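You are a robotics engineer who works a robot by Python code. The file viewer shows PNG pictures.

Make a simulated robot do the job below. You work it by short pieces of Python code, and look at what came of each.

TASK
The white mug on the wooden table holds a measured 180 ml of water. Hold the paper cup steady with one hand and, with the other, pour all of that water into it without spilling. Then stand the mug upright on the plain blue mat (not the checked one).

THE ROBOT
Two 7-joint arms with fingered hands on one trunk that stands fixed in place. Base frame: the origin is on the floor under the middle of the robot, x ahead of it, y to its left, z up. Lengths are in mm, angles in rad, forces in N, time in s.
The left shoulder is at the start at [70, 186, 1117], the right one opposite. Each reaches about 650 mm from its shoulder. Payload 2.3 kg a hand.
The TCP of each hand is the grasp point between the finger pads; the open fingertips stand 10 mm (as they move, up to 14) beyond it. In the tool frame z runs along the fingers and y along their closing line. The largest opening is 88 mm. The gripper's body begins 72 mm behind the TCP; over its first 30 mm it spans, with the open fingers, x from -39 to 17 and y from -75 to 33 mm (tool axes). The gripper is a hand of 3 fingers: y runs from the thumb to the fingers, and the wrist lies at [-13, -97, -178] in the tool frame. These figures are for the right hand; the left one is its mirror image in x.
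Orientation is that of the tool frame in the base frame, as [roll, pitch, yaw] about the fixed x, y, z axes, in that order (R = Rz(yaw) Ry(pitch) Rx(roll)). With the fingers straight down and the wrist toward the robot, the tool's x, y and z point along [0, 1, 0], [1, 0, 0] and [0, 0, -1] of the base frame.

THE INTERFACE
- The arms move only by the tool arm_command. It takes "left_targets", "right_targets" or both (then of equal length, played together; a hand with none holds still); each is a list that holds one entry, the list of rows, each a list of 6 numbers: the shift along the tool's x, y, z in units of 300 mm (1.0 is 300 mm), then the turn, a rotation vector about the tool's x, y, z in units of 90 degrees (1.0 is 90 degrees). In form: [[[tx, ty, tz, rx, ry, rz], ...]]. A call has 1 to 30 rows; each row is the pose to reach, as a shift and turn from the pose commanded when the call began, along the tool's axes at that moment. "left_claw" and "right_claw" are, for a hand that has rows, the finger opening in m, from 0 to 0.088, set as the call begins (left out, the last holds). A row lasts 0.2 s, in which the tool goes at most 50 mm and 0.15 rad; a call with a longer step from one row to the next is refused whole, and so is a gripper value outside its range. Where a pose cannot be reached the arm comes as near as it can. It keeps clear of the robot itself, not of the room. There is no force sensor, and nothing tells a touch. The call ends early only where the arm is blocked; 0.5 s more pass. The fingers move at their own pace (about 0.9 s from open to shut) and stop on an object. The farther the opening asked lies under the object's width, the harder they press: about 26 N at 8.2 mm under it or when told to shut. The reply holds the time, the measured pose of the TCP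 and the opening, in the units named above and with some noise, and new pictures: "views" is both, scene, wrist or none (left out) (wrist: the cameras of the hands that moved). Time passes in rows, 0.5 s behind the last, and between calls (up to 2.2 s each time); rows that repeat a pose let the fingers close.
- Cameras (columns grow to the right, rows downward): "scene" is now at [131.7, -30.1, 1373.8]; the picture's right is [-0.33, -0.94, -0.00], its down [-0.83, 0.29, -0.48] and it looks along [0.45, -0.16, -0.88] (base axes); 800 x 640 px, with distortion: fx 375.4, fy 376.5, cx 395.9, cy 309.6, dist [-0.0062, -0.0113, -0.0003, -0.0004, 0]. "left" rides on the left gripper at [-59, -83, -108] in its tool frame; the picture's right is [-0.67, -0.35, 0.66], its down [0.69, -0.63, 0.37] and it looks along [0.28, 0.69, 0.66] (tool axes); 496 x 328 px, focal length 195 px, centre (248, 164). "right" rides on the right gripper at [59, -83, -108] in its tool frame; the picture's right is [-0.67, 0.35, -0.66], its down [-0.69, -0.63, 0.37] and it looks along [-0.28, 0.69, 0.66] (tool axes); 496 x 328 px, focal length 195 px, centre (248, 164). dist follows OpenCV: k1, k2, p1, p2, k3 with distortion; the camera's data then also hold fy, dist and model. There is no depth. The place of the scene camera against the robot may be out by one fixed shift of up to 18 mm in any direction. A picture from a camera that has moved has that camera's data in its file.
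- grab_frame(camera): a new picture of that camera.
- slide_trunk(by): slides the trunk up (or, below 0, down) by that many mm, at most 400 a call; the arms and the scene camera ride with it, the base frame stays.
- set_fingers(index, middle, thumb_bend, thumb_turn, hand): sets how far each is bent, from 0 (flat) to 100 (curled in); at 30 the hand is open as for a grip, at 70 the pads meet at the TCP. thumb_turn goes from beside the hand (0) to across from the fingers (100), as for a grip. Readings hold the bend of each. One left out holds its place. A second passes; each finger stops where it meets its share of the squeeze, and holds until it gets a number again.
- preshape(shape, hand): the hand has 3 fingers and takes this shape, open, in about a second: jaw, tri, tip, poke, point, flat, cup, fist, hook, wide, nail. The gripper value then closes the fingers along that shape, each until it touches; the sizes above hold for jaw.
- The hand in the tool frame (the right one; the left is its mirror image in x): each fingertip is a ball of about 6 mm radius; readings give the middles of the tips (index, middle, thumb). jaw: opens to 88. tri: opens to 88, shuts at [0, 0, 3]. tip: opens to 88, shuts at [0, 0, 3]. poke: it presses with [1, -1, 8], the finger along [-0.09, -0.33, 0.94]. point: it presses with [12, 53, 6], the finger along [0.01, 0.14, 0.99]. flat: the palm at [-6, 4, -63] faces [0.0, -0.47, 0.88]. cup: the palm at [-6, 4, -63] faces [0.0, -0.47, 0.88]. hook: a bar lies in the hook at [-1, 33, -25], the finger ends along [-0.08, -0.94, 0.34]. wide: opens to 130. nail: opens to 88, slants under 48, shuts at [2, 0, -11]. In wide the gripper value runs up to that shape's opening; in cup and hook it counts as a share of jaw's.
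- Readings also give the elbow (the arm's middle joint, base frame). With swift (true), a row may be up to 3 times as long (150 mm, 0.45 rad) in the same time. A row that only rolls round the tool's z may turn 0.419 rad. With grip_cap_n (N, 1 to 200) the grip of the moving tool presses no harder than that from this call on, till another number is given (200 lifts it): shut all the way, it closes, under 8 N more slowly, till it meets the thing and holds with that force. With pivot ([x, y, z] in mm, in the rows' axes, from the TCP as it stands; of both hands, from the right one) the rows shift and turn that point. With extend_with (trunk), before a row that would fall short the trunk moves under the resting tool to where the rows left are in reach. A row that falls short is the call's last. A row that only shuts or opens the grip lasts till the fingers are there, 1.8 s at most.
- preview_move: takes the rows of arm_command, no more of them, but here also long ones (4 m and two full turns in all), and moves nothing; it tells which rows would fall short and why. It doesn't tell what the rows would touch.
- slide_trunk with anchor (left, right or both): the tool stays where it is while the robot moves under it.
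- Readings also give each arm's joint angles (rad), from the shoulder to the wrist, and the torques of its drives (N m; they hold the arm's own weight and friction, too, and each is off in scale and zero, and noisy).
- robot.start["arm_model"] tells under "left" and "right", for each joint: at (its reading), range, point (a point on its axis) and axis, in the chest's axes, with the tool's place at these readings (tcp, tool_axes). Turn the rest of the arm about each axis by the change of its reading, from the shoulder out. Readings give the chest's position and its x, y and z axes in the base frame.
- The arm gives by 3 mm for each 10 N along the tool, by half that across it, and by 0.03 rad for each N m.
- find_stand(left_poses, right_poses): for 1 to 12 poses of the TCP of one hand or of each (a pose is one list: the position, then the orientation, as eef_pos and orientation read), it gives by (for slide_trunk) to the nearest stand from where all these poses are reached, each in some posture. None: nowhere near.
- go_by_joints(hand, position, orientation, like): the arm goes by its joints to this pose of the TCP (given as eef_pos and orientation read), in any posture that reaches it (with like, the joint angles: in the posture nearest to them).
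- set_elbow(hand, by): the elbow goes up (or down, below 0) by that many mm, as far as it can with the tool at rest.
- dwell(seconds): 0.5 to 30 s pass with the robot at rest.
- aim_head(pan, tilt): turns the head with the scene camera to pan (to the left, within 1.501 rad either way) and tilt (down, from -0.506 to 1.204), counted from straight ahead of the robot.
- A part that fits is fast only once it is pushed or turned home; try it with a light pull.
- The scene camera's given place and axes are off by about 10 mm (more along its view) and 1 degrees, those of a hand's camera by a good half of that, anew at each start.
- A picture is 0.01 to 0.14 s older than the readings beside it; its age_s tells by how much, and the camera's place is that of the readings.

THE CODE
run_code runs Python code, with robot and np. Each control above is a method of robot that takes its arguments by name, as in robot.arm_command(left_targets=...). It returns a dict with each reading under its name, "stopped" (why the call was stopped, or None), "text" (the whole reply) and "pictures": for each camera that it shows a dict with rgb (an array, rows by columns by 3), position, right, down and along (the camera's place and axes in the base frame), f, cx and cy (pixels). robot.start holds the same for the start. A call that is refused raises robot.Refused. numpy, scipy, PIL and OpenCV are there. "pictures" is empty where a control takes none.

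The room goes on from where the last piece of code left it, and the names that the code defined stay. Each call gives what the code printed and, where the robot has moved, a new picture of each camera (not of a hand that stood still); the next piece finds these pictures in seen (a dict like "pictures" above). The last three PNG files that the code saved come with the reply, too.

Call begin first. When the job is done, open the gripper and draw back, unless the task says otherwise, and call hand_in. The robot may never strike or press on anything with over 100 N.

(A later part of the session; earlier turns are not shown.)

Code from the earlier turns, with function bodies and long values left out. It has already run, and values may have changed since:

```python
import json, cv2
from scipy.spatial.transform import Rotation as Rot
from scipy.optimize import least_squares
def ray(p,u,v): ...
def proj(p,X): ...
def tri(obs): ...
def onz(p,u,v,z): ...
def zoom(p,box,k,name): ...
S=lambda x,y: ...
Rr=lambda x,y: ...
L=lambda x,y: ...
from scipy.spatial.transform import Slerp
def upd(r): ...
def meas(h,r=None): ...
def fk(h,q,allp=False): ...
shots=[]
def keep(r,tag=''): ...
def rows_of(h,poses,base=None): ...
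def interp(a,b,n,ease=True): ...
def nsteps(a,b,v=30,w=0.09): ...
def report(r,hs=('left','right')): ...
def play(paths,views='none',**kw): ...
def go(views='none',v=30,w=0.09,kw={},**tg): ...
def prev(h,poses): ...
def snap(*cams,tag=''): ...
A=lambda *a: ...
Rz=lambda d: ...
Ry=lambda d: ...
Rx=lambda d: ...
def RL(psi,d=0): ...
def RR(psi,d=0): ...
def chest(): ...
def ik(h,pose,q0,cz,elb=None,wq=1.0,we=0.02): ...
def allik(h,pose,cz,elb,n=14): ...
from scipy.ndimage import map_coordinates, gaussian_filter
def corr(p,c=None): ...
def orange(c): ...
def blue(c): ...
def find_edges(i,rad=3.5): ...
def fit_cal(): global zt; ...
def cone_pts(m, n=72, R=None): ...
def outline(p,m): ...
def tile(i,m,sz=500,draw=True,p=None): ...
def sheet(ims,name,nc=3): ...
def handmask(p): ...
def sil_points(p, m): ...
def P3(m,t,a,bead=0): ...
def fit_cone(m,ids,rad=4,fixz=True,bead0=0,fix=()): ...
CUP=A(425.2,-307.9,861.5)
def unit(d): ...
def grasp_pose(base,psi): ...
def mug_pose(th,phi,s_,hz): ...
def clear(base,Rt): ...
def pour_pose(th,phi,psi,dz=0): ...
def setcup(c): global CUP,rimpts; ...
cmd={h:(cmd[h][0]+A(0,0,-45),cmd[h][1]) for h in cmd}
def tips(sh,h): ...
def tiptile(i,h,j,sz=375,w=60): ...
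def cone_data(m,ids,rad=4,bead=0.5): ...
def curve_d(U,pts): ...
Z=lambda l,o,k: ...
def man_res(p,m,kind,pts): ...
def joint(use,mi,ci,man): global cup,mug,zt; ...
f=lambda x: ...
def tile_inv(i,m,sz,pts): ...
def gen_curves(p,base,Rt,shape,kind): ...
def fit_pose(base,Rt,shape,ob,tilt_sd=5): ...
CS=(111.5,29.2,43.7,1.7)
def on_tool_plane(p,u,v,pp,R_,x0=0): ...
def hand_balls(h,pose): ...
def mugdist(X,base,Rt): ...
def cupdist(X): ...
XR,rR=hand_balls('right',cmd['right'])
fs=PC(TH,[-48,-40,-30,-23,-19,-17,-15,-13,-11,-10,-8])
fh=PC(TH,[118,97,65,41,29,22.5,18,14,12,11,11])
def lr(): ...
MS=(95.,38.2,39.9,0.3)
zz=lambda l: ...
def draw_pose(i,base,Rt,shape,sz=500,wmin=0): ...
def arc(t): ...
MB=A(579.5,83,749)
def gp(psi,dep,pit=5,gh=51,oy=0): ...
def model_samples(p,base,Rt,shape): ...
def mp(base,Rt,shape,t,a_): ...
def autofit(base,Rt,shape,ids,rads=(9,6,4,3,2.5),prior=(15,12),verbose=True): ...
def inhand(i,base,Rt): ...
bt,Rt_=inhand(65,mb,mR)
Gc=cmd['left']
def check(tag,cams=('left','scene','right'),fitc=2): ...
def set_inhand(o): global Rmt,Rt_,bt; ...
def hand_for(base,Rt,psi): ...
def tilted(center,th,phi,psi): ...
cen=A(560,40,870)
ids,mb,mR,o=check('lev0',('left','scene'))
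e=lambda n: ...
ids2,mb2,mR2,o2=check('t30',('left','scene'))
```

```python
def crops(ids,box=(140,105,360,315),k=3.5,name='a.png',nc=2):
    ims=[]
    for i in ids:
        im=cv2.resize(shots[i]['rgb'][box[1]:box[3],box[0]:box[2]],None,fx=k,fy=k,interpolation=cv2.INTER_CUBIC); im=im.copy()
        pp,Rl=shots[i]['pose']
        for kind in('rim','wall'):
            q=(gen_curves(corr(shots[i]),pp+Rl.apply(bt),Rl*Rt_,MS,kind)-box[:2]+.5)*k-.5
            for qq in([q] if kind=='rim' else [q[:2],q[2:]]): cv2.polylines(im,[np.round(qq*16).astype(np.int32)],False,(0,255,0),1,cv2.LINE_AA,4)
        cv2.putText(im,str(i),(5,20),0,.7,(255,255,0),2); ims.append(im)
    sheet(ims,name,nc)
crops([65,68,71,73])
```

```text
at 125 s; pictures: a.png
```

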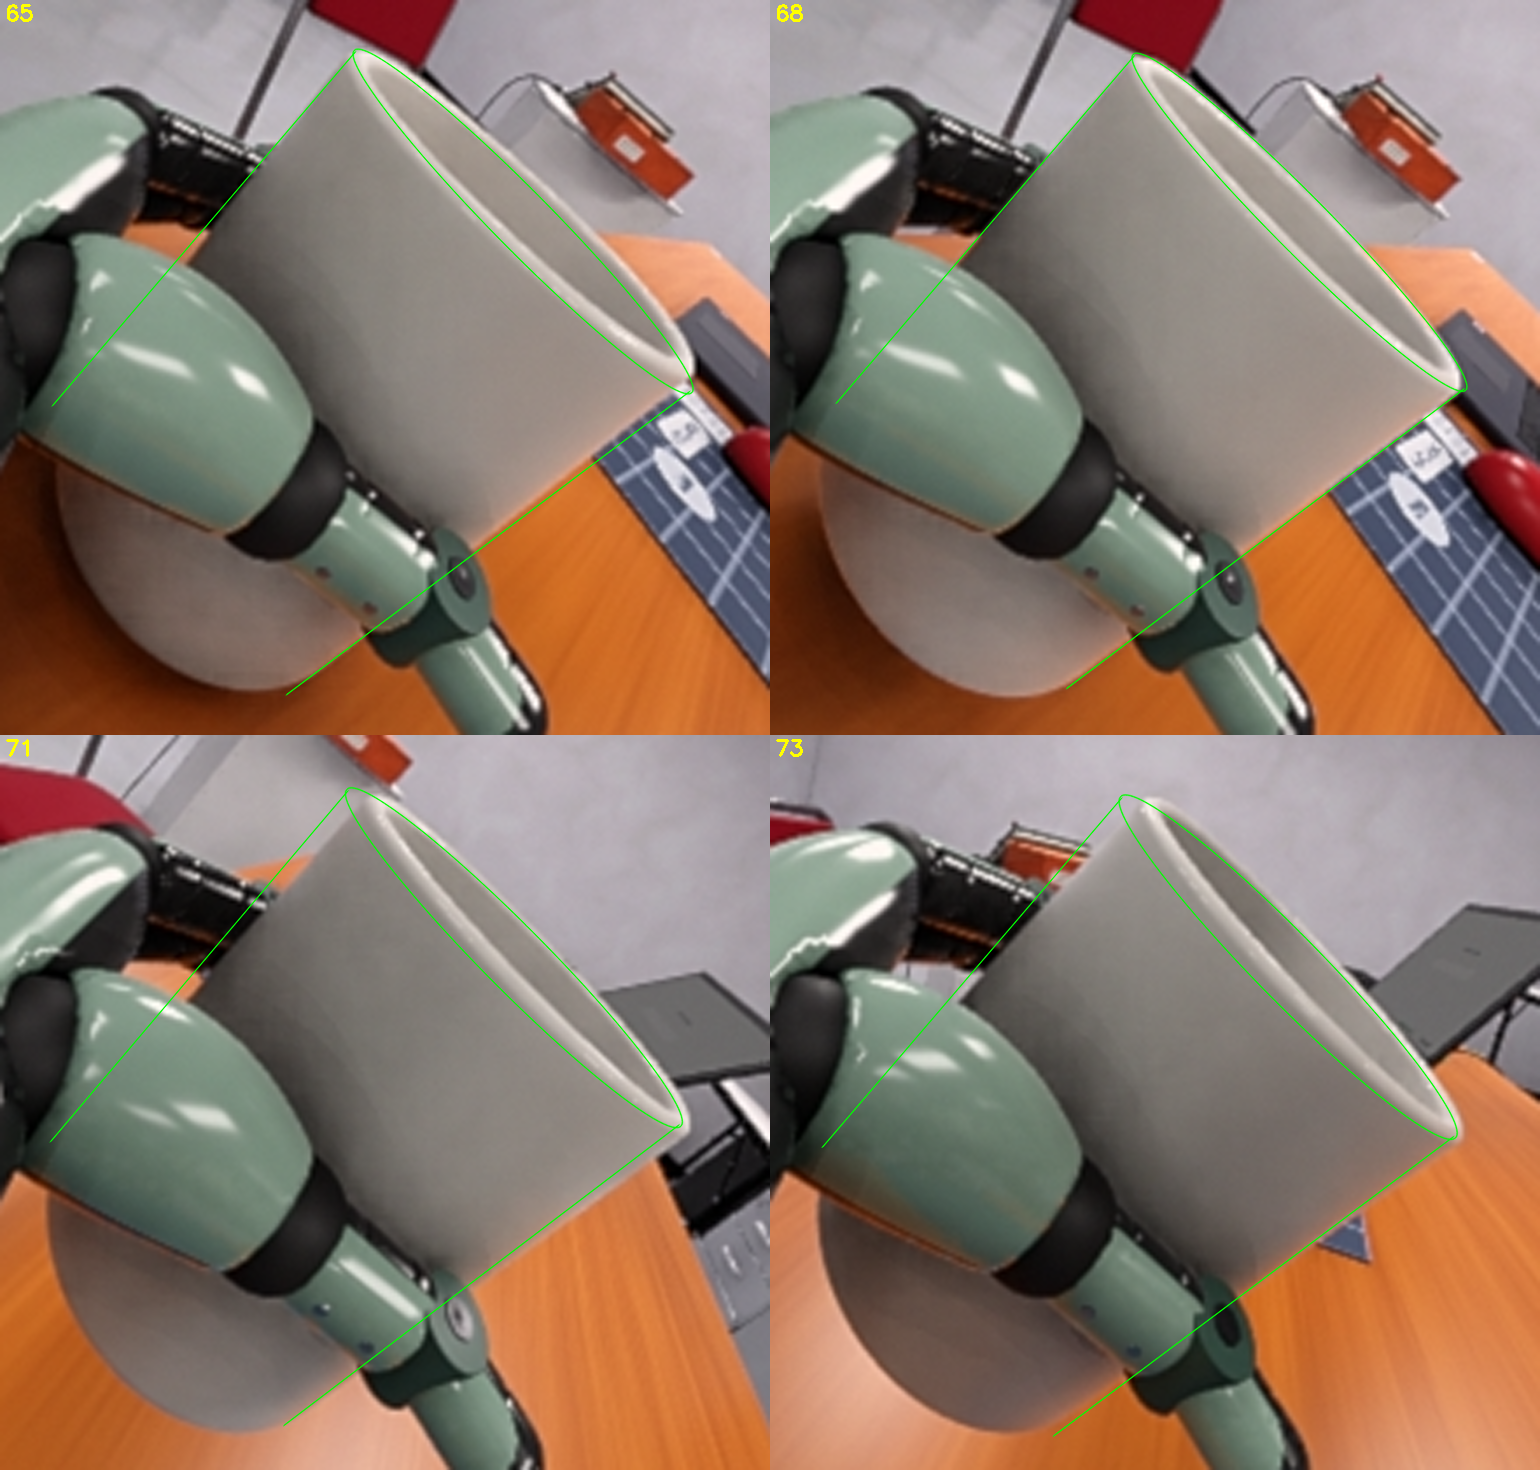

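```python
def camR(p):
    M=np.array([p['right'],p['down'],p['along']]).T; return Rot.from_matrix(M)
mount={}
for h in('left','right'):
    ss=[sh for sh in shots if sh['cam']==h]
    mount[h]=(np.mean([sh['pose'][1].inv().apply(sh['position']-sh['pose'][0]) for sh in ss],0),Rot.concatenate([sh['pose'][1].inv()*camR(sh) for sh in ss]).mean()); print(mount[h][0])
def repose():
    for sh in shots:
        if sh['cam'] in mount:
            t,Rm=mount[sh['cam']]; R=camR(sh)*Rm.inv(); sh['pose']=(sh['position']-R.apply(t),R)
repose()
_keep=keep
def keep(r,tag=''): _keep(r,tag); repose()
def cz_(l,ox=0,oy=0): return (np.array(l,float)-[ox,oy])/3.5+[140,105]-.5
ob=[(73,'rim',cz_([(1150,797),(1175,803),(1290,895),(1375,995),(1430,1070),(1461,1125),(1145,815),(1215,915),(1300,1010),(1400,1105)],770,735)),
(73,'wall',cz_([(1110,835),(1060,890),(1005,950),(965,995),(1420,1167),(1330,1232),(1250,1290),(1110,1392)],770,735)),(73,'base',cz_([(820,1230),(850,1325),(920,1400),(1010,1432)],770,735))]
mb,mR=fit_pose(mb2,mR2,(95,37.5,39.9,0.2),ob,20); o=inhand(73,mb,mR); set_inhand(o)
sheet([draw_pose(i,mb,mR,MS,700) for i in(73,74)],'a.png',2)
def hand_ballsL(pose):
    ch=[[(1,-68,-9,7.5),(1,-58,-26,10),(0,-44,-52,9),(0,-18,-81,14)],[(-5,36,4,7),(-5,50,-30,8),(-5,35,-66,10)],[(10,31,4,7),(10,48,-30,8),(10,35,-66,10)],[(6,20,-75,20),(11,-35,-100,35),(13,-97,-178,36)],[(-59,-83,-108,22),(-10,-60,-125,10)]]
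    o=np.array([np.array(c[k])*(1-t)+np.array(c[k+1])*t for c in ch for k in range(len(c)-1) for t in np.linspace(0,1,6)])
    return pose[0]+pose[1].apply(o[:,:3]),o[:,3]
def pour2(th,phi,psi,dz=0,off=A(0,0,0)):
    b,Rt=mug_pose(th,phi,float(fs(th)),float(fh(th))+dz); return hand_for(b+off,Rt,psi)
def table_(PSI,PHI,ths=(0,20,30,35,40,45,50,55,60,70,80,90,100,110,120)):
    q=A(1.4,-0.15,1.5,1.1,0,0.5,-.5)
    for th in ths:
        P=pour2(th,PHI,PSI); X,r_=hand_ballsL(P); b,Rt=mug_pose(th,PHI,fs(th),fh(th))
        q,e_,E,W=ik('left',P,q,981,elb=A(250,250,950),wq=.3,we=.01)
        print(th,'s %.0f hz %.0f mug-cup %.0f hand-cup %.0f hand-hand %.0f hand-table %.0f'%(fs(th),fh(th),clear(b,Rt),(cupdist(X)-r_).min(),(np.linalg.norm(X[:,None]-XR[None],axis=2)-r_[:,None]-rR[None]).min(),(X[:,2]-r_).min()-749),q.round(2),round(e_,1))
table_(-90,-143)
```

```text
[ -58.41334761  -83.32703818 -107.82565838]
[  59.50055933  -82.93612325 -107.02768105]
base [569.   62.4 830.8] axis [-0.124 -0.503  0.855] top [557.2  14.6 912. ] res 0.68
  in hand: centre y,z [-6.8 -9. ] grip height 49.3 lean y,z deg [-0.1  0.1]
0 s -48 hz 118 mug-cup 23 hand-cup 64 hand-hand 120 hand-table 134 [ 1.39 -0.14  1.58  0.95 -0.61  0.18  0.46] 0.0
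20 s -40 hz 97 mug-cup 28 hand-cup 45 hand-hand 105 hand-table 141 [ 1.41 -0.13  1.58  0.93 -0.64  0.15  0.15] 0.0
30 s -34 hz 77 mug-cup 28 hand-cup 28 hand-hand 90 hand-table 136 [ 1.4  -0.13  1.57  0.93 -0.69  0.17  0.02] 0.0
35 s -30 hz 65 mug-cup 25 hand-cup 20 hand-hand 82 hand-table 126 [ 1.4  -0.14  1.56  0.93 -0.71  0.18 -0.03] 0.0
40 s -26 hz 52 mug-cup 19 hand-cup 12 hand-hand 73 hand-table 115 [ 1.39 -0.14  1.54  0.94 -0.74  0.2  -0.09] 0.0
45 s -23 hz 41 mug-cup 13 hand-cup 9 hand-hand 67 hand-table 106 [ 1.38 -0.14  1.53  0.94 -0.74  0.21 -0.18] 0.0
50 s -21 hz 34 mug-cup 10 hand-cup 10 hand-hand 65 hand-table 101 [ 1.39 -0.15  1.53  0.96 -0.69  0.22 -0.31] 0.0
55 s -19 hz 29 mug-cup 9 hand-cup 11 hand-hand 64 hand-table 99 [ 1.39 -0.15  1.54  0.98 -0.62  0.23 -0.47] 0.0
60 s -18 hz 25 mug-cup 8 hand-cup 13 hand-hand 65 hand-table 98 [ 1.39 -0.14  1.55  1.   -0.55  0.24 -0.64] 0.0
70 s -16 hz 20 mug-cup 9 hand-cup 15 hand-hand 68 hand-table 100 [ 1.41 -0.15  1.57  1.04 -0.39  0.27 -0.97] 0.0
80 s -14 hz 16 mug-cup 10 hand-cup 16 hand-hand 72 hand-table 103 [ 1.42 -0.16  1.59  1.08 -0.27  0.31 -1.28] 0.0
90 s -12 hz 13 mug-cup 13 hand-cup 16 hand-hand 75 hand-table 108 [ 1.42 -0.17  1.61  1.12 -0.18  0.36 -1.54] 0.0
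100 s -10 hz 11 mug-cup 17 hand-cup 18 hand-hand 79 hand-table 114 [ 1.43 -0.19  1.62  1.16 -0.12  0.42 -1.78] 0.0
110 s -9 hz 11 mug-cup 23 hand-cup 21 hand-hand 73 hand-table 122 [ 1.44 -0.22  1.63  1.18 -0.08  0.47 -2.  ] 0.0
120 s -8 hz 11 mug-cup 27 hand-cup 25 hand-hand 67 hand-table 127 [ 1.44 -0.25  1.64  1.21 -0.07  0.53 -2.19] 0.0
at 125 s; pictures: a.png
```

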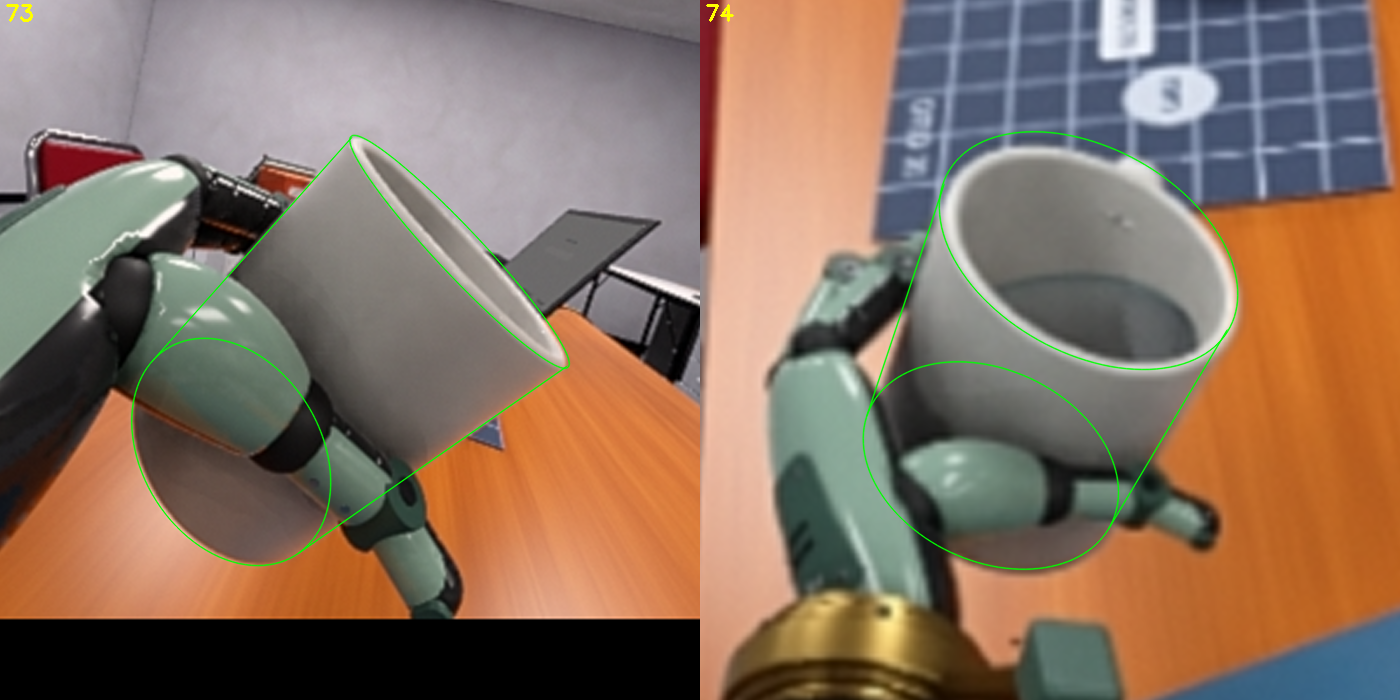

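```python
PSI,PHI=-85,-141
table_(PSI,PHI,(0,40,45,50,60,90,115))
r=go(left=tilted(cen,0,0,-45),v=8,w=0.045)
t0=pour2(0,PHI,PSI,8)
m_=(A(545,-40,925),Slerp([0,1],Rot.concatenate([cmd['left'][1],t0[1]]))(.35))
sl=Slerp([0,1],Rot.concatenate([cmd['left'][1],t0[1]])); p0=cmd['left'][0]; pc=A(550,-30,945)
path=[((1-t)**2*p0+2*t*(1-t)*pc+t*t*t0[0],sl(t)) for t in e(30)]
prev('left',path[2::3]+[pour2(t,PHI,PSI) for t in range(10,121,10)])
r=play({'left':path})
r=play({'left':[pour2(30*t,PHI,PSI,8) for t in e(18)]}); upd(robot.dwell(seconds=1))
snap('left','scene','right',tag='p30'); lr(); n=len(shots)
pp,Rl=shots[n-3]['pose']; sheet([draw_pose(i,pp+Rl.apply(bt),Rl*Rt_,MS) for i in range(n-3,n)]+[draw_pose(i,CUP-A(0,0,111.5),Rot.identity(),CS) for i in range(n-3,n)],'a.png')
```

```text
0 s -48 hz 118 mug-cup 23 hand-cup 64 hand-hand 119 hand-table 134 [ 1.39 -0.12  1.56  1.06 -0.38  0.36  0.23] 0.0
40 s -26 hz 52 mug-cup 19 hand-cup 9 hand-hand 71 hand-table 113 [ 1.38 -0.12  1.51  1.03 -0.61  0.36 -0.22] 0.0
45 s -23 hz 41 mug-cup 13 hand-cup 6 hand-hand 65 hand-table 104 [ 1.37 -0.13  1.5   1.03 -0.63  0.37 -0.29] 0.0
50 s -21 hz 34 mug-cup 10 hand-cup 8 hand-hand 62 hand-table 100 [ 1.37 -0.13  1.5   1.04 -0.63  0.37 -0.38] 0.0
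60 s -18 hz 25 mug-cup 8 hand-cup 11 hand-hand 63 hand-table 97 [ 1.38 -0.13  1.52  1.06 -0.58  0.38 -0.61] 0.0
90 s -12 hz 13 mug-cup 13 hand-cup 15 hand-hand 73 hand-table 106 [ 1.41 -0.16  1.57  1.16 -0.36  0.44 -1.37] 0.0
115 s -9 hz 11 mug-cup 26 hand-cup 21 hand-hand 67 hand-table 124 [ 1.43 -0.23  1.61  1.22 -0.22  0.53 -1.96] 0.0
t 129.0 stopped None
left [572.   39.2 870.6] err [ 0.8  0.8 -0.7] [-0.1 -0.1 -0.1] w 97.0 q [1.189, 0.51, 1.58, 1.62, -0.457, 1.005, 0.199] elb [264.5, 276.9, 899.5]
every row is in reach
left fingertips at the last pose, as now bent (base frame): [[457.0, -284.0, 953.0], [467.0, -273.0, 956.0], [447.0, -202.0, 887.0]]
t 136.1 stopped None
left [ 502.3 -216.2  942.8] err [-2.2  1.3  2.2] [ 0.2 -0.1 -0.4] w 97.0 q [1.419, -0.068, 1.576, 1.154, -0.283, 0.384, 0.143] elb [293.9, 147.6, 947.3]
t 139.9 stopped None
left [ 506.7 -212.5  927.8] err [-0.1  3.2  2. ] [-0.3  0.   0.1] w 96.3 q [1.501, -0.066, 1.428, 1.133, -0.478, 0.405, -0.024] elb [298.6, 148.2, 957.6]
shot 75 left p30
shot 76 scene p30
shot 77 right p30
L 96.3 [[-3.6, 36.6, 6.2], [10.8, 30.0, 5.6], [1.9, -67.0, -10.2]] [41.0, 46.0, 1.0, 98.0] | R 73.0 [38.0, 44.0, 34.0, 98.0]
at 141 s; pictures: scene, left, a.png
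```

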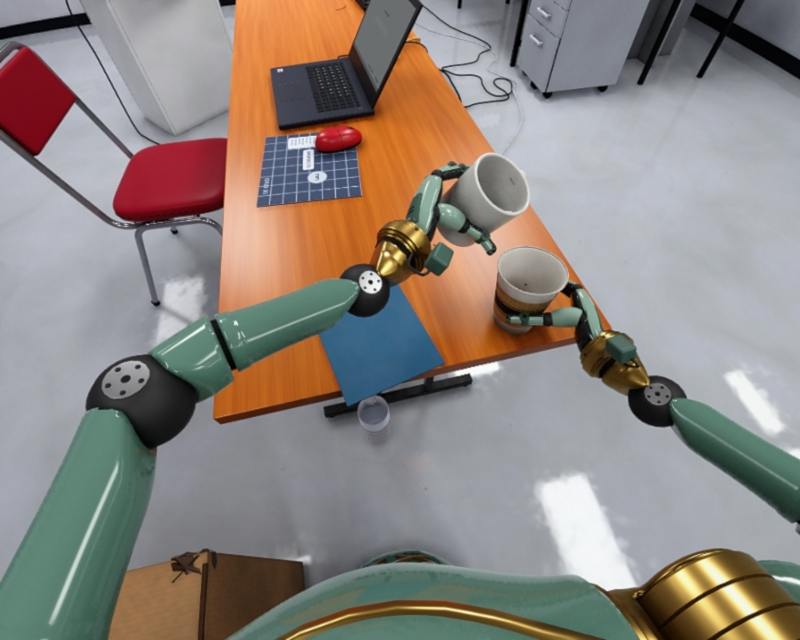

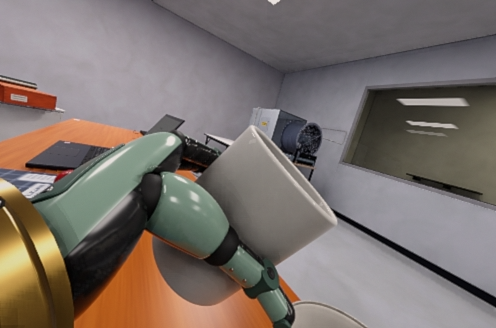

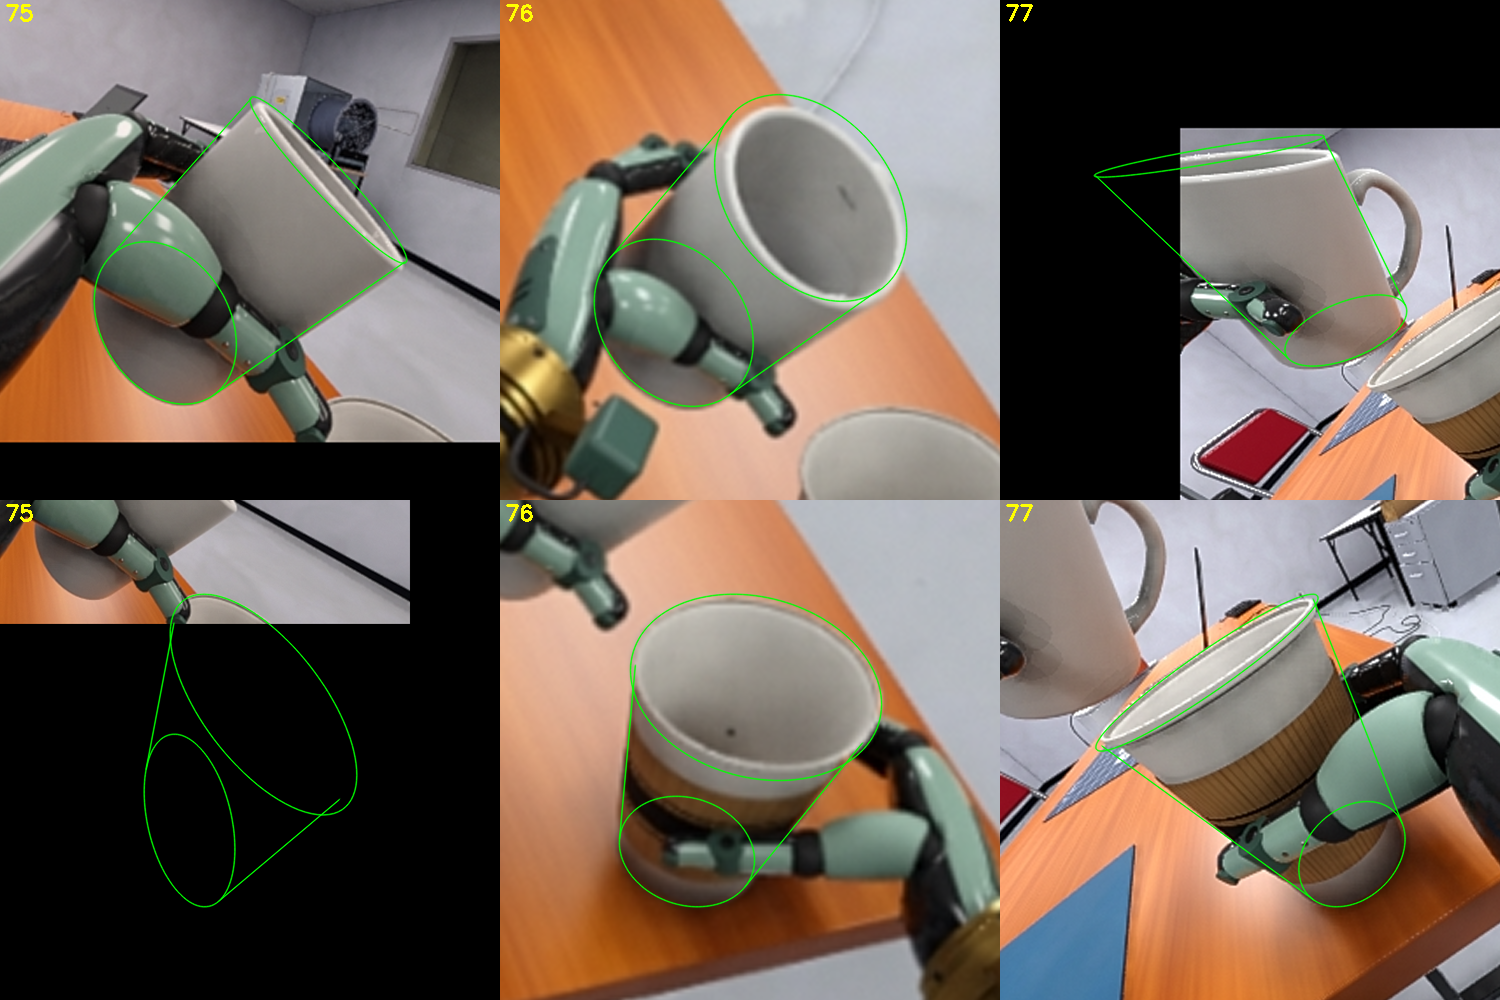

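```python
zoom(shots[77],(0,0,280,220),5,'a.png'); zoom(shots[76],(430,140,580,310),7,'b.png'); crops([73,75],name='c.png')
```

```text
at 141 s; pictures: a.png, b.png, c.png
```

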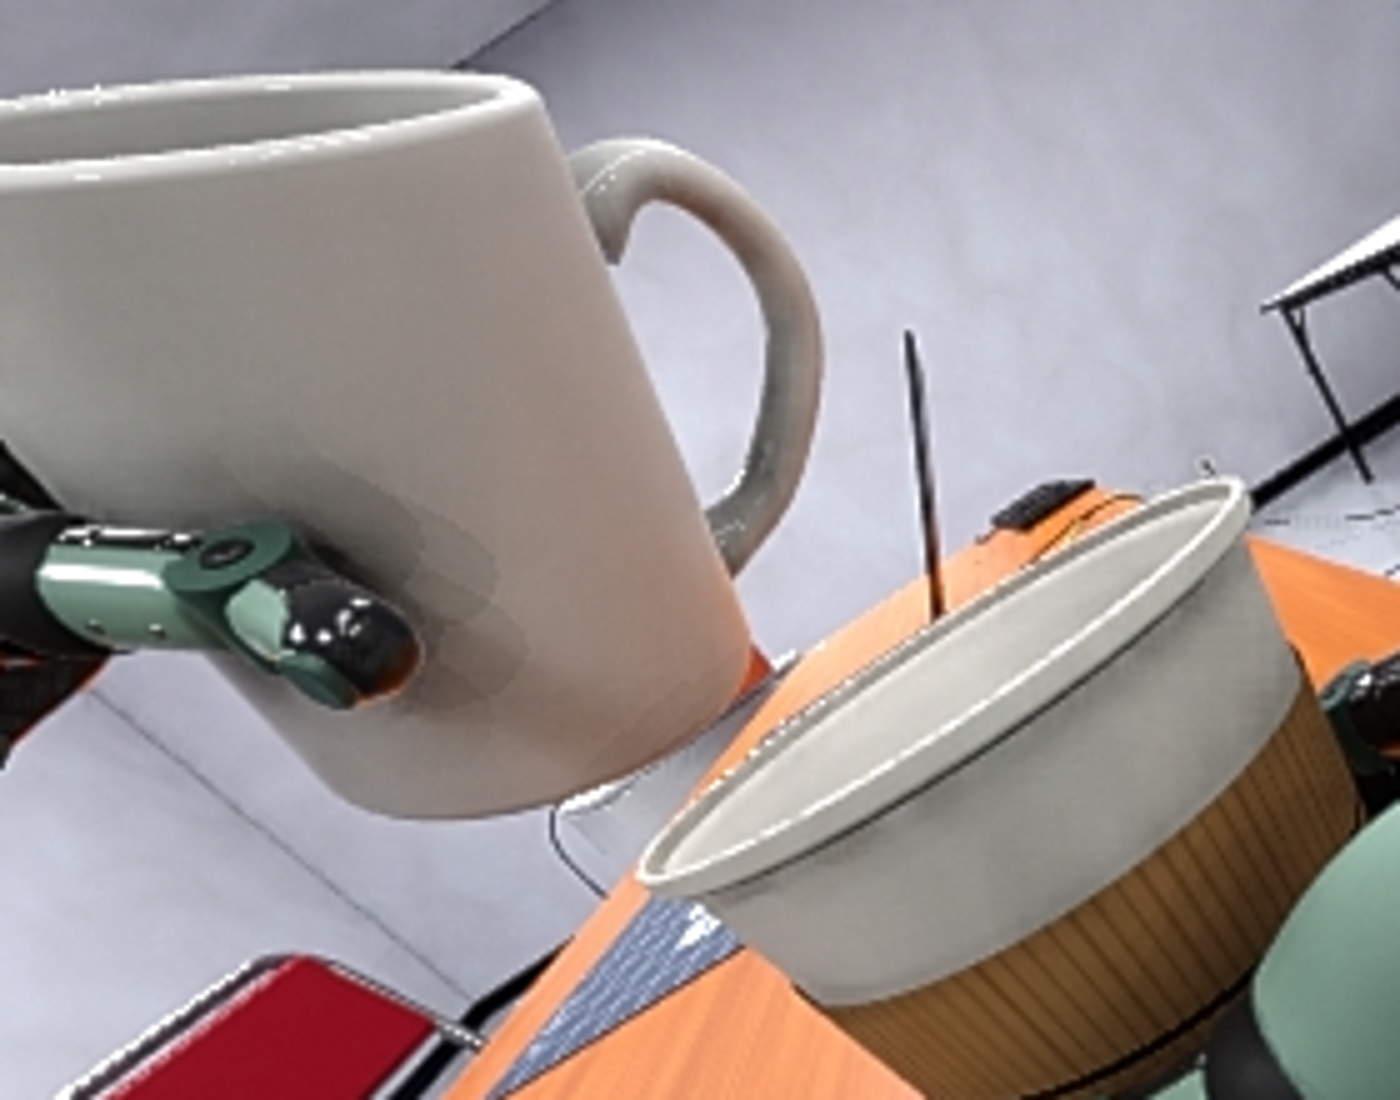

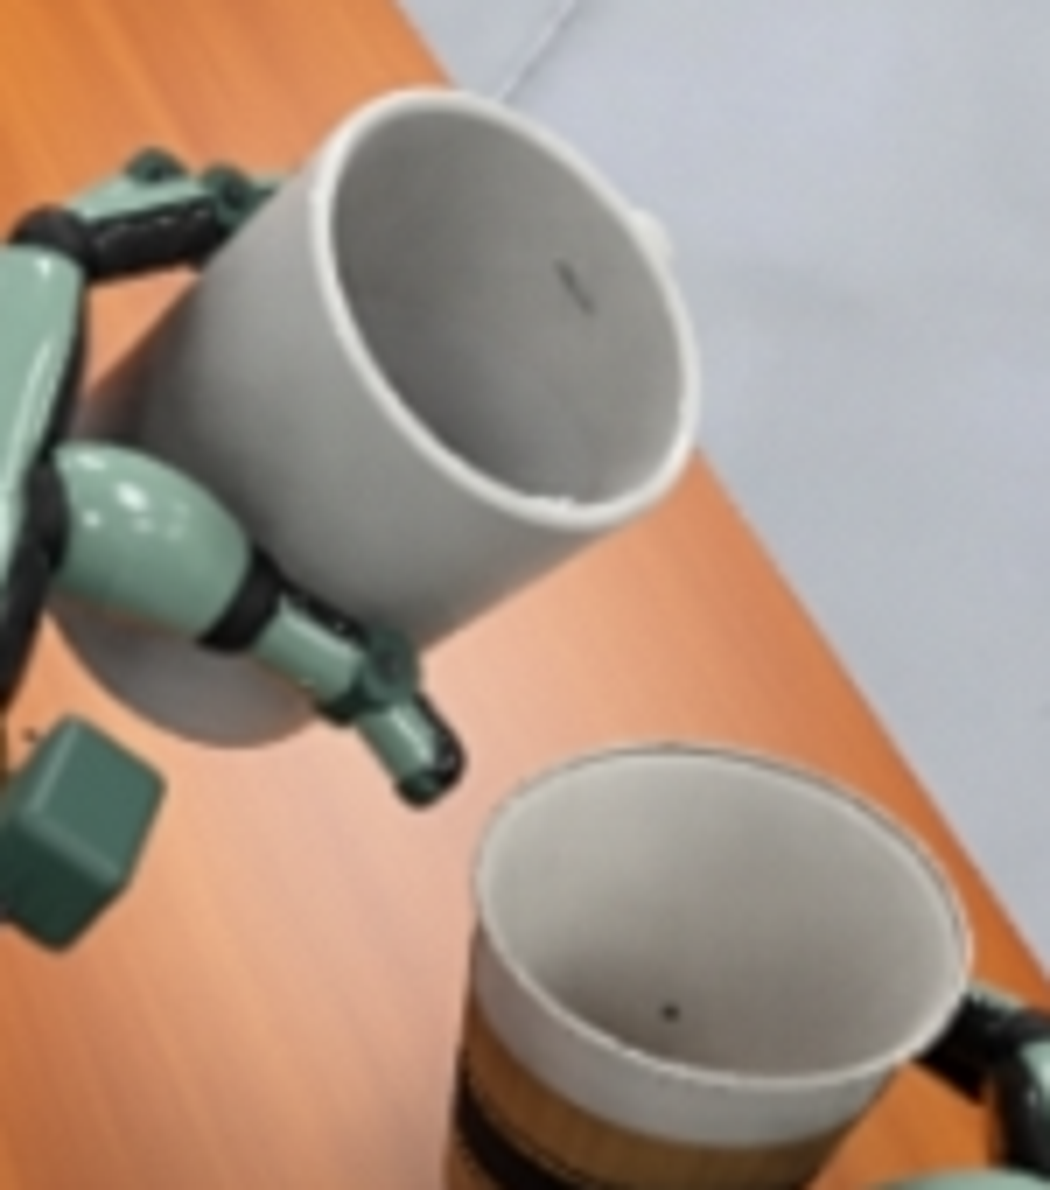

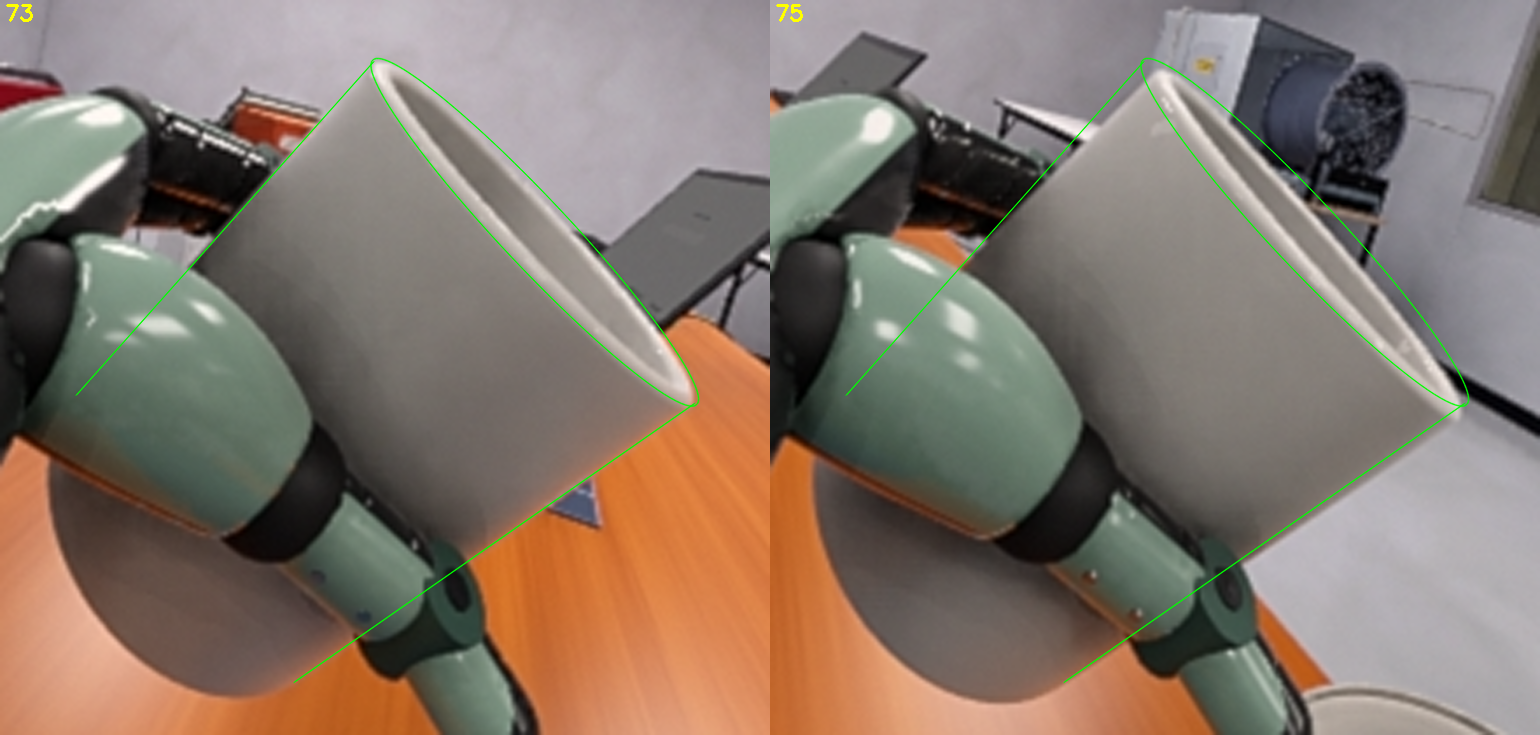

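```python
zr=lambda l:np.array(l,float)/5-.5
zs=lambda l:np.array(l,float)/7+[430,140]-.5
obm=[(75,'rim',cz_([(1155,68),(1180,80),(1280,180),(1370,285),(1440,372),(1465,408),(1250,180),(1340,295),(1410,365)],770)),
(75,'wall',cz_([(1120,108),(1060,170),(1010,225),(965,268),(1430,440),(1340,502),(1260,555),(1110,655)],770)),(75,'base',cz_([(813,490),(845,595),(920,675),(1000,702)],770)),
(77,'rim',zr([(20,98),(200,78),(380,69),(490,72),(537,90),(80,174),(260,152),(420,118)])),(77,'wall',zr([(560,150),(620,290),(700,500),(742,615),(10,445),(55,500),(220,668),(320,780)])),(77,'base',zr([(380,815),(450,820),(560,798),(660,757),(725,712)])),
(76,'rim',zs([(420,88),(500,103),(590,170),(675,280),(700,375),(685,460),(630,515),(570,528),(480,500),(390,415),(325,290),(312,200),(350,118)])),(76,'wall',zs([(290,180),(200,280),(100,390),(560,565),(440,640)])),(76,'base',zs([(60,630),(130,710),(230,748),(290,735)]))]
mb,mR=fit_pose(pp+Rl.apply(bt),Rl*Rt_,(95,37.5,39.9,0.2),obm,20); o=inhand(75,mb,mR)
mbR,mRR=fit_pose(pp+Rl.apply(bt),Rl*Rt_,(95,37.5,39.9,0.2),obm[3:],20)
obc=[(77,'rim',zr([(637,875),(665,828),(740,755),(830,682),(935,612),(1060,540),(1160,492),(1220,475),(1247,490),(790,818),(930,728),(1060,645),(1160,572)])),(77,'wall',zr([(700,905),(745,948),(790,985),(1255,555),(1290,640)])),
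(76,'rim',zs([(472,885),(500,805),(580,755),(680,741),(800,760),(900,815),(960,900),(970,960),(930,1040),(850,1085),(760,1092),(640,1065),(530,990)]))]
cb,cR=fit_pose(CUP-A(0,0,111.5),Rot.identity(),CS,obc,1)
def water_ring(base,Rt,V=180000.,ri=35.5,zb=6):
    g=np.mgrid[-ri:ri:1.5,-ri:ri:1.5,zb+.75:95:1.5].reshape(3,-1).T; g=g[np.hypot(g[:,0],g[:,1])<ri]; z=np.sort((base+Rt.apply(g))[:,2]); lv=z[int(V/1.5**3)]
    a_=np.linspace(0,2*np.pi,90); P=base+Rt.apply(np.stack([ri*np.cos(a_),ri*np.sin(a_),0*a_],1)); ax=Rt.apply([0,0,1]); return P+np.outer((lv-P[:,2])/ax[2],ax)
ims=[]
for i,(b_,R_) in((76,(mb,mR)),(74,(A(569,62,829),Rot.from_rotvec(np.cross([0,0,1],unit(-104))*.54)))):
    q=proj(corr(shots[i]),water_ring(b_,R_)); c=proj(corr(shots[i]),b_+R_.apply([0,0,80]))[0]; k=8; Mx=np.array([[k,0,350-k*c[0]],[0,k,350-k*c[1]]])
    im=cv2.warpAffine(shots[i]['rgb'],Mx,(700,700),flags=cv2.INTER_CUBIC); im=np.clip((im.astype(float)-70)*2.2,0,255).astype(np.uint8); ims.append(im.copy())
    cv2.polylines(im,[np.round(q@Mx[:,:2].T+Mx[:,2]).astype(np.int32)],True,(0,255,0),1); ims.append(im)
sheet(ims,'a.png',2)
for i in(45,68,71,73,75): print(i,shots[i]['rd']['left_joint torques'],shots[i]['rd']['left_joint angles'])
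```

```text
base [ 515.8 -185.2  884.2] axis [-0.372 -0.391  0.842] top [ 480.4 -222.3  964.2] res 1.33
  in hand: centre y,z [-8.2 -9.3] grip height 51.5 lean y,z deg [0.1 5. ]
base [ 515.7 -185.   883.3] axis [-0.374 -0.389  0.842] top [ 480.2 -221.9  963.3] res 0.76
base [ 429.2 -262.2  749.7] axis [ 0.018 -0.028  0.999] top [ 431.2 -265.4  861.2] res 0.87
45 [9.3, 0.12, 4.18, 1.29, -1.27, 0.25, 0.13] [1.23, 0.443, 1.515, 1.457, -0.182, 1.077, 0.0]
68 [9.18, -0.12, 3.36, 1.48, -1.42, 0.33, 0.14] [1.124, 0.257, 1.59, 1.288, -0.375, 1.354, 0.152]
71 [9.11, -0.31, 4.64, 1.23, -1.15, 0.35, 0.14] [1.197, 0.496, 1.574, 1.6, -0.478, 1.009, 0.195]
73 [9.03, 0.22, 4.7, 0.74, -1.15, 0.56, 0.17] [1.361, 0.511, 1.389, 1.628, -0.435, 1.038, -0.192]
75 [8.99, -0.17, 4.52, 0.18, -0.4, 0.77, 0.16] [1.503, -0.066, 1.426, 1.138, -0.475, 0.408, -0.026]
at 141 s; pictures: a.png
```

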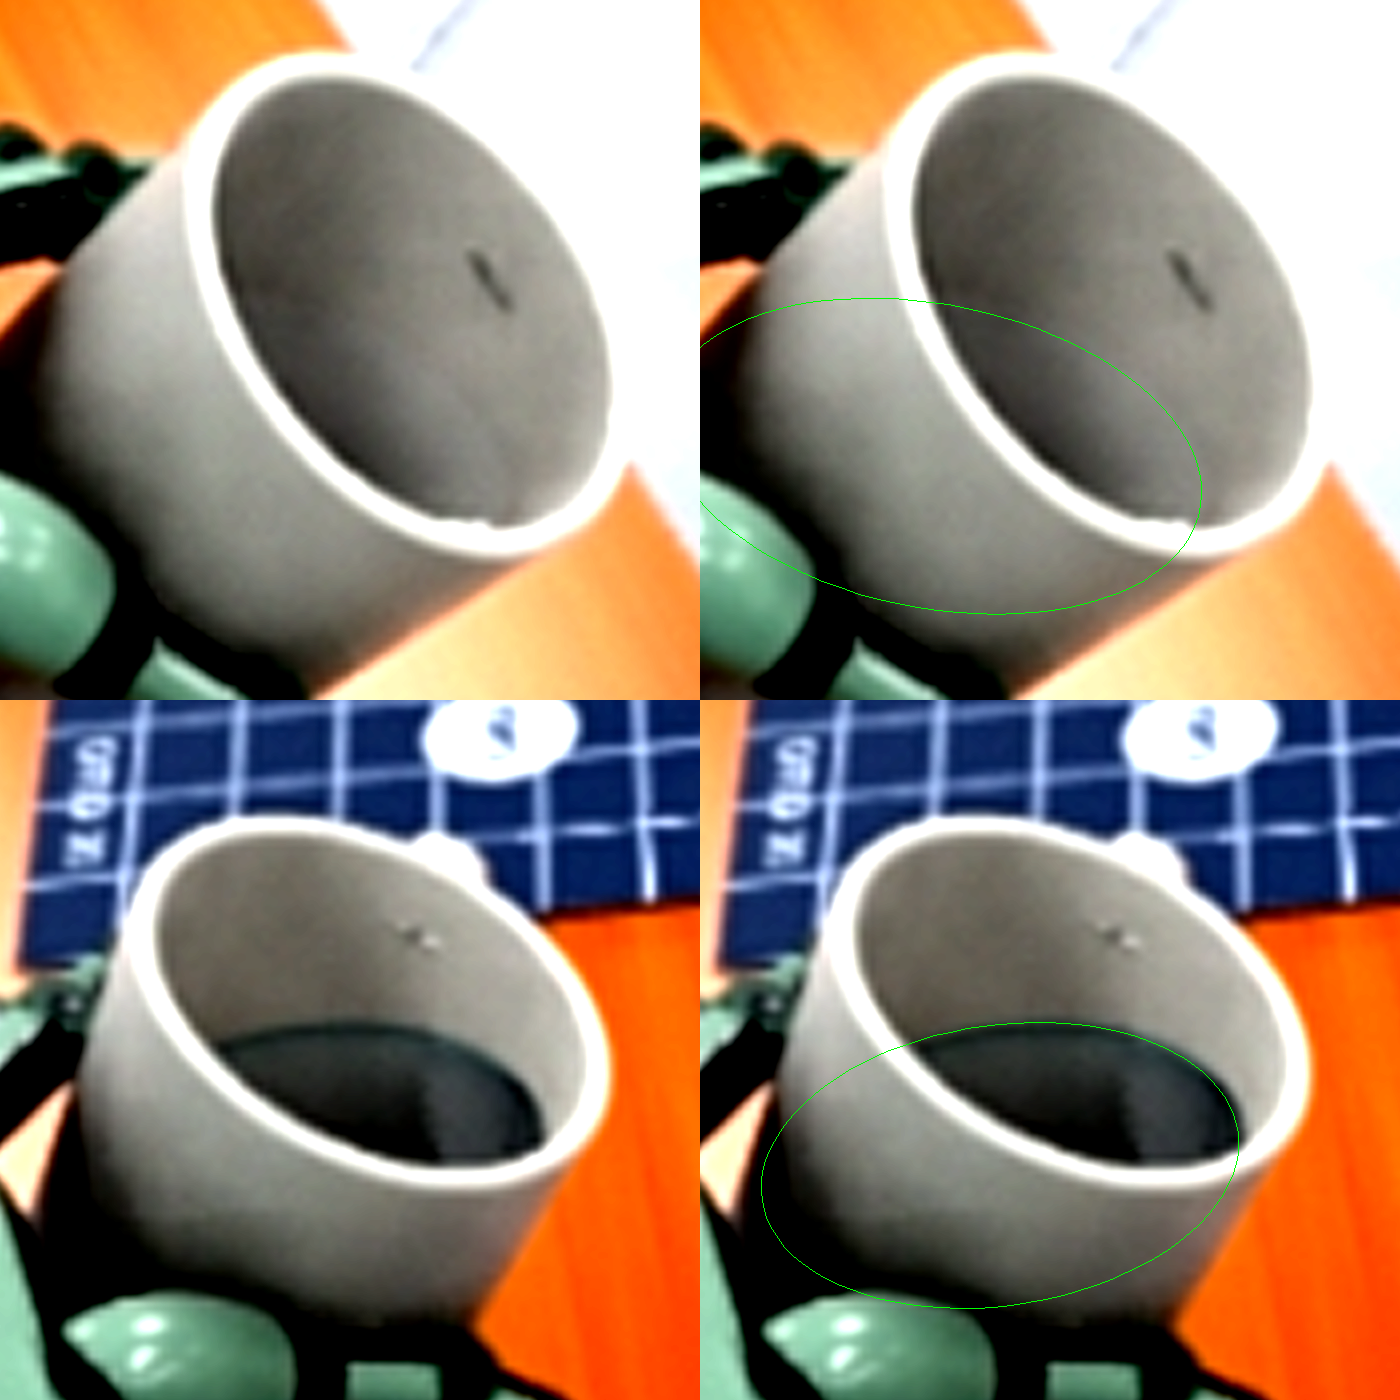

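```python
set_inhand(inhand(75,(mb+mbR)/2,mRR)); setcup(A(430.8,-265,861)); OFF=A(0.7,-2.3,0.5)
table_(PSI,PHI,(35,40,45,50,55,60,75,90,115))
PP=lambda th,dz=0:pour2(th,PHI,PSI,dz,OFF)
path=interp(cmd['left'],PP(34,6),4)+[PP(34+9*t,6*(1-t)) for t in e(9)]
r=play({'left':path}); snap('left','scene','right',tag='p43'); lr(); n=len(shots)
b_,R_=mug_pose(43,PHI,fs(43),fh(43)+2)
sheet([draw_pose(i,b_,R_,MS,750) for i in (n-2,n-1)],'a.png',2); crops([75,n-3],name='c.png')
```

```text
in hand: centre y,z [-8.5 -9.4] grip height 51.8 lean y,z deg [0.  4.9]
35 s -30 hz 65 mug-cup 25 hand-cup 19 hand-hand 83 hand-table 118 [ 1.37 -0.14  1.52  0.93 -0.97  0.3   0.27] 0.0
40 s -26 hz 52 mug-cup 19 hand-cup 10 hand-hand 74 hand-table 113 [ 1.37 -0.15  1.5   0.93 -1.01  0.31  0.23] 0.0
45 s -23 hz 41 mug-cup 13 hand-cup 5 hand-hand 68 hand-table 107 [ 1.36 -0.15  1.49  0.93 -1.03  0.32  0.16] 0.0
50 s -21 hz 34 mug-cup 10 hand-cup 6 hand-hand 65 hand-table 103 [ 1.36 -0.15  1.49  0.94 -1.02  0.32  0.06] 0.0
55 s -19 hz 29 mug-cup 9 hand-cup 7 hand-hand 64 hand-table 100 [ 1.37 -0.15  1.5   0.95 -0.99  0.31 -0.06] 0.0
60 s -18 hz 25 mug-cup 8 hand-cup 9 hand-hand 65 hand-table 99 [ 1.37 -0.15  1.51  0.97 -0.94  0.3  -0.2 ] 0.0
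75 s -15 hz 18 mug-cup 9 hand-cup 11 hand-hand 69 hand-table 102 [ 1.4  -0.15  1.55  1.03 -0.72  0.29 -0.69] 0.0
90 s -12 hz 13 mug-cup 13 hand-cup 12 hand-hand 74 hand-table 108 [ 1.41 -0.16  1.58  1.09 -0.46  0.31 -1.22] 0.0
115 s -9 hz 11 mug-cup 26 hand-cup 19 hand-hand 73 hand-table 125 [ 1.44 -0.22  1.63  1.17 -0.14  0.4  -1.99] 0.0
t 145.2 stopped None
left [ 503.  -223.   906.3] err [-1.3  1.4  2.4] [-0.1  0.  -0.2] w 72.8 q [1.309, -0.115, 1.611, 1.007, -0.915, 0.284, -0.049] elb [286.7, 138.2, 922.0]
shot 78 left p43
shot 79 scene p43
shot 80 right p43
L 72.8 [[-4.5, 33.9, 4.0], [10.4, 30.3, 5.2], [-2.1, -48.9, 1.0]] [44.0, 46.0, 38.0, 97.0] | R 72.9 [38.0, 44.0, 34.0, 98.0]
at 146 s; pictures: scene, left, a.png, c.png
```

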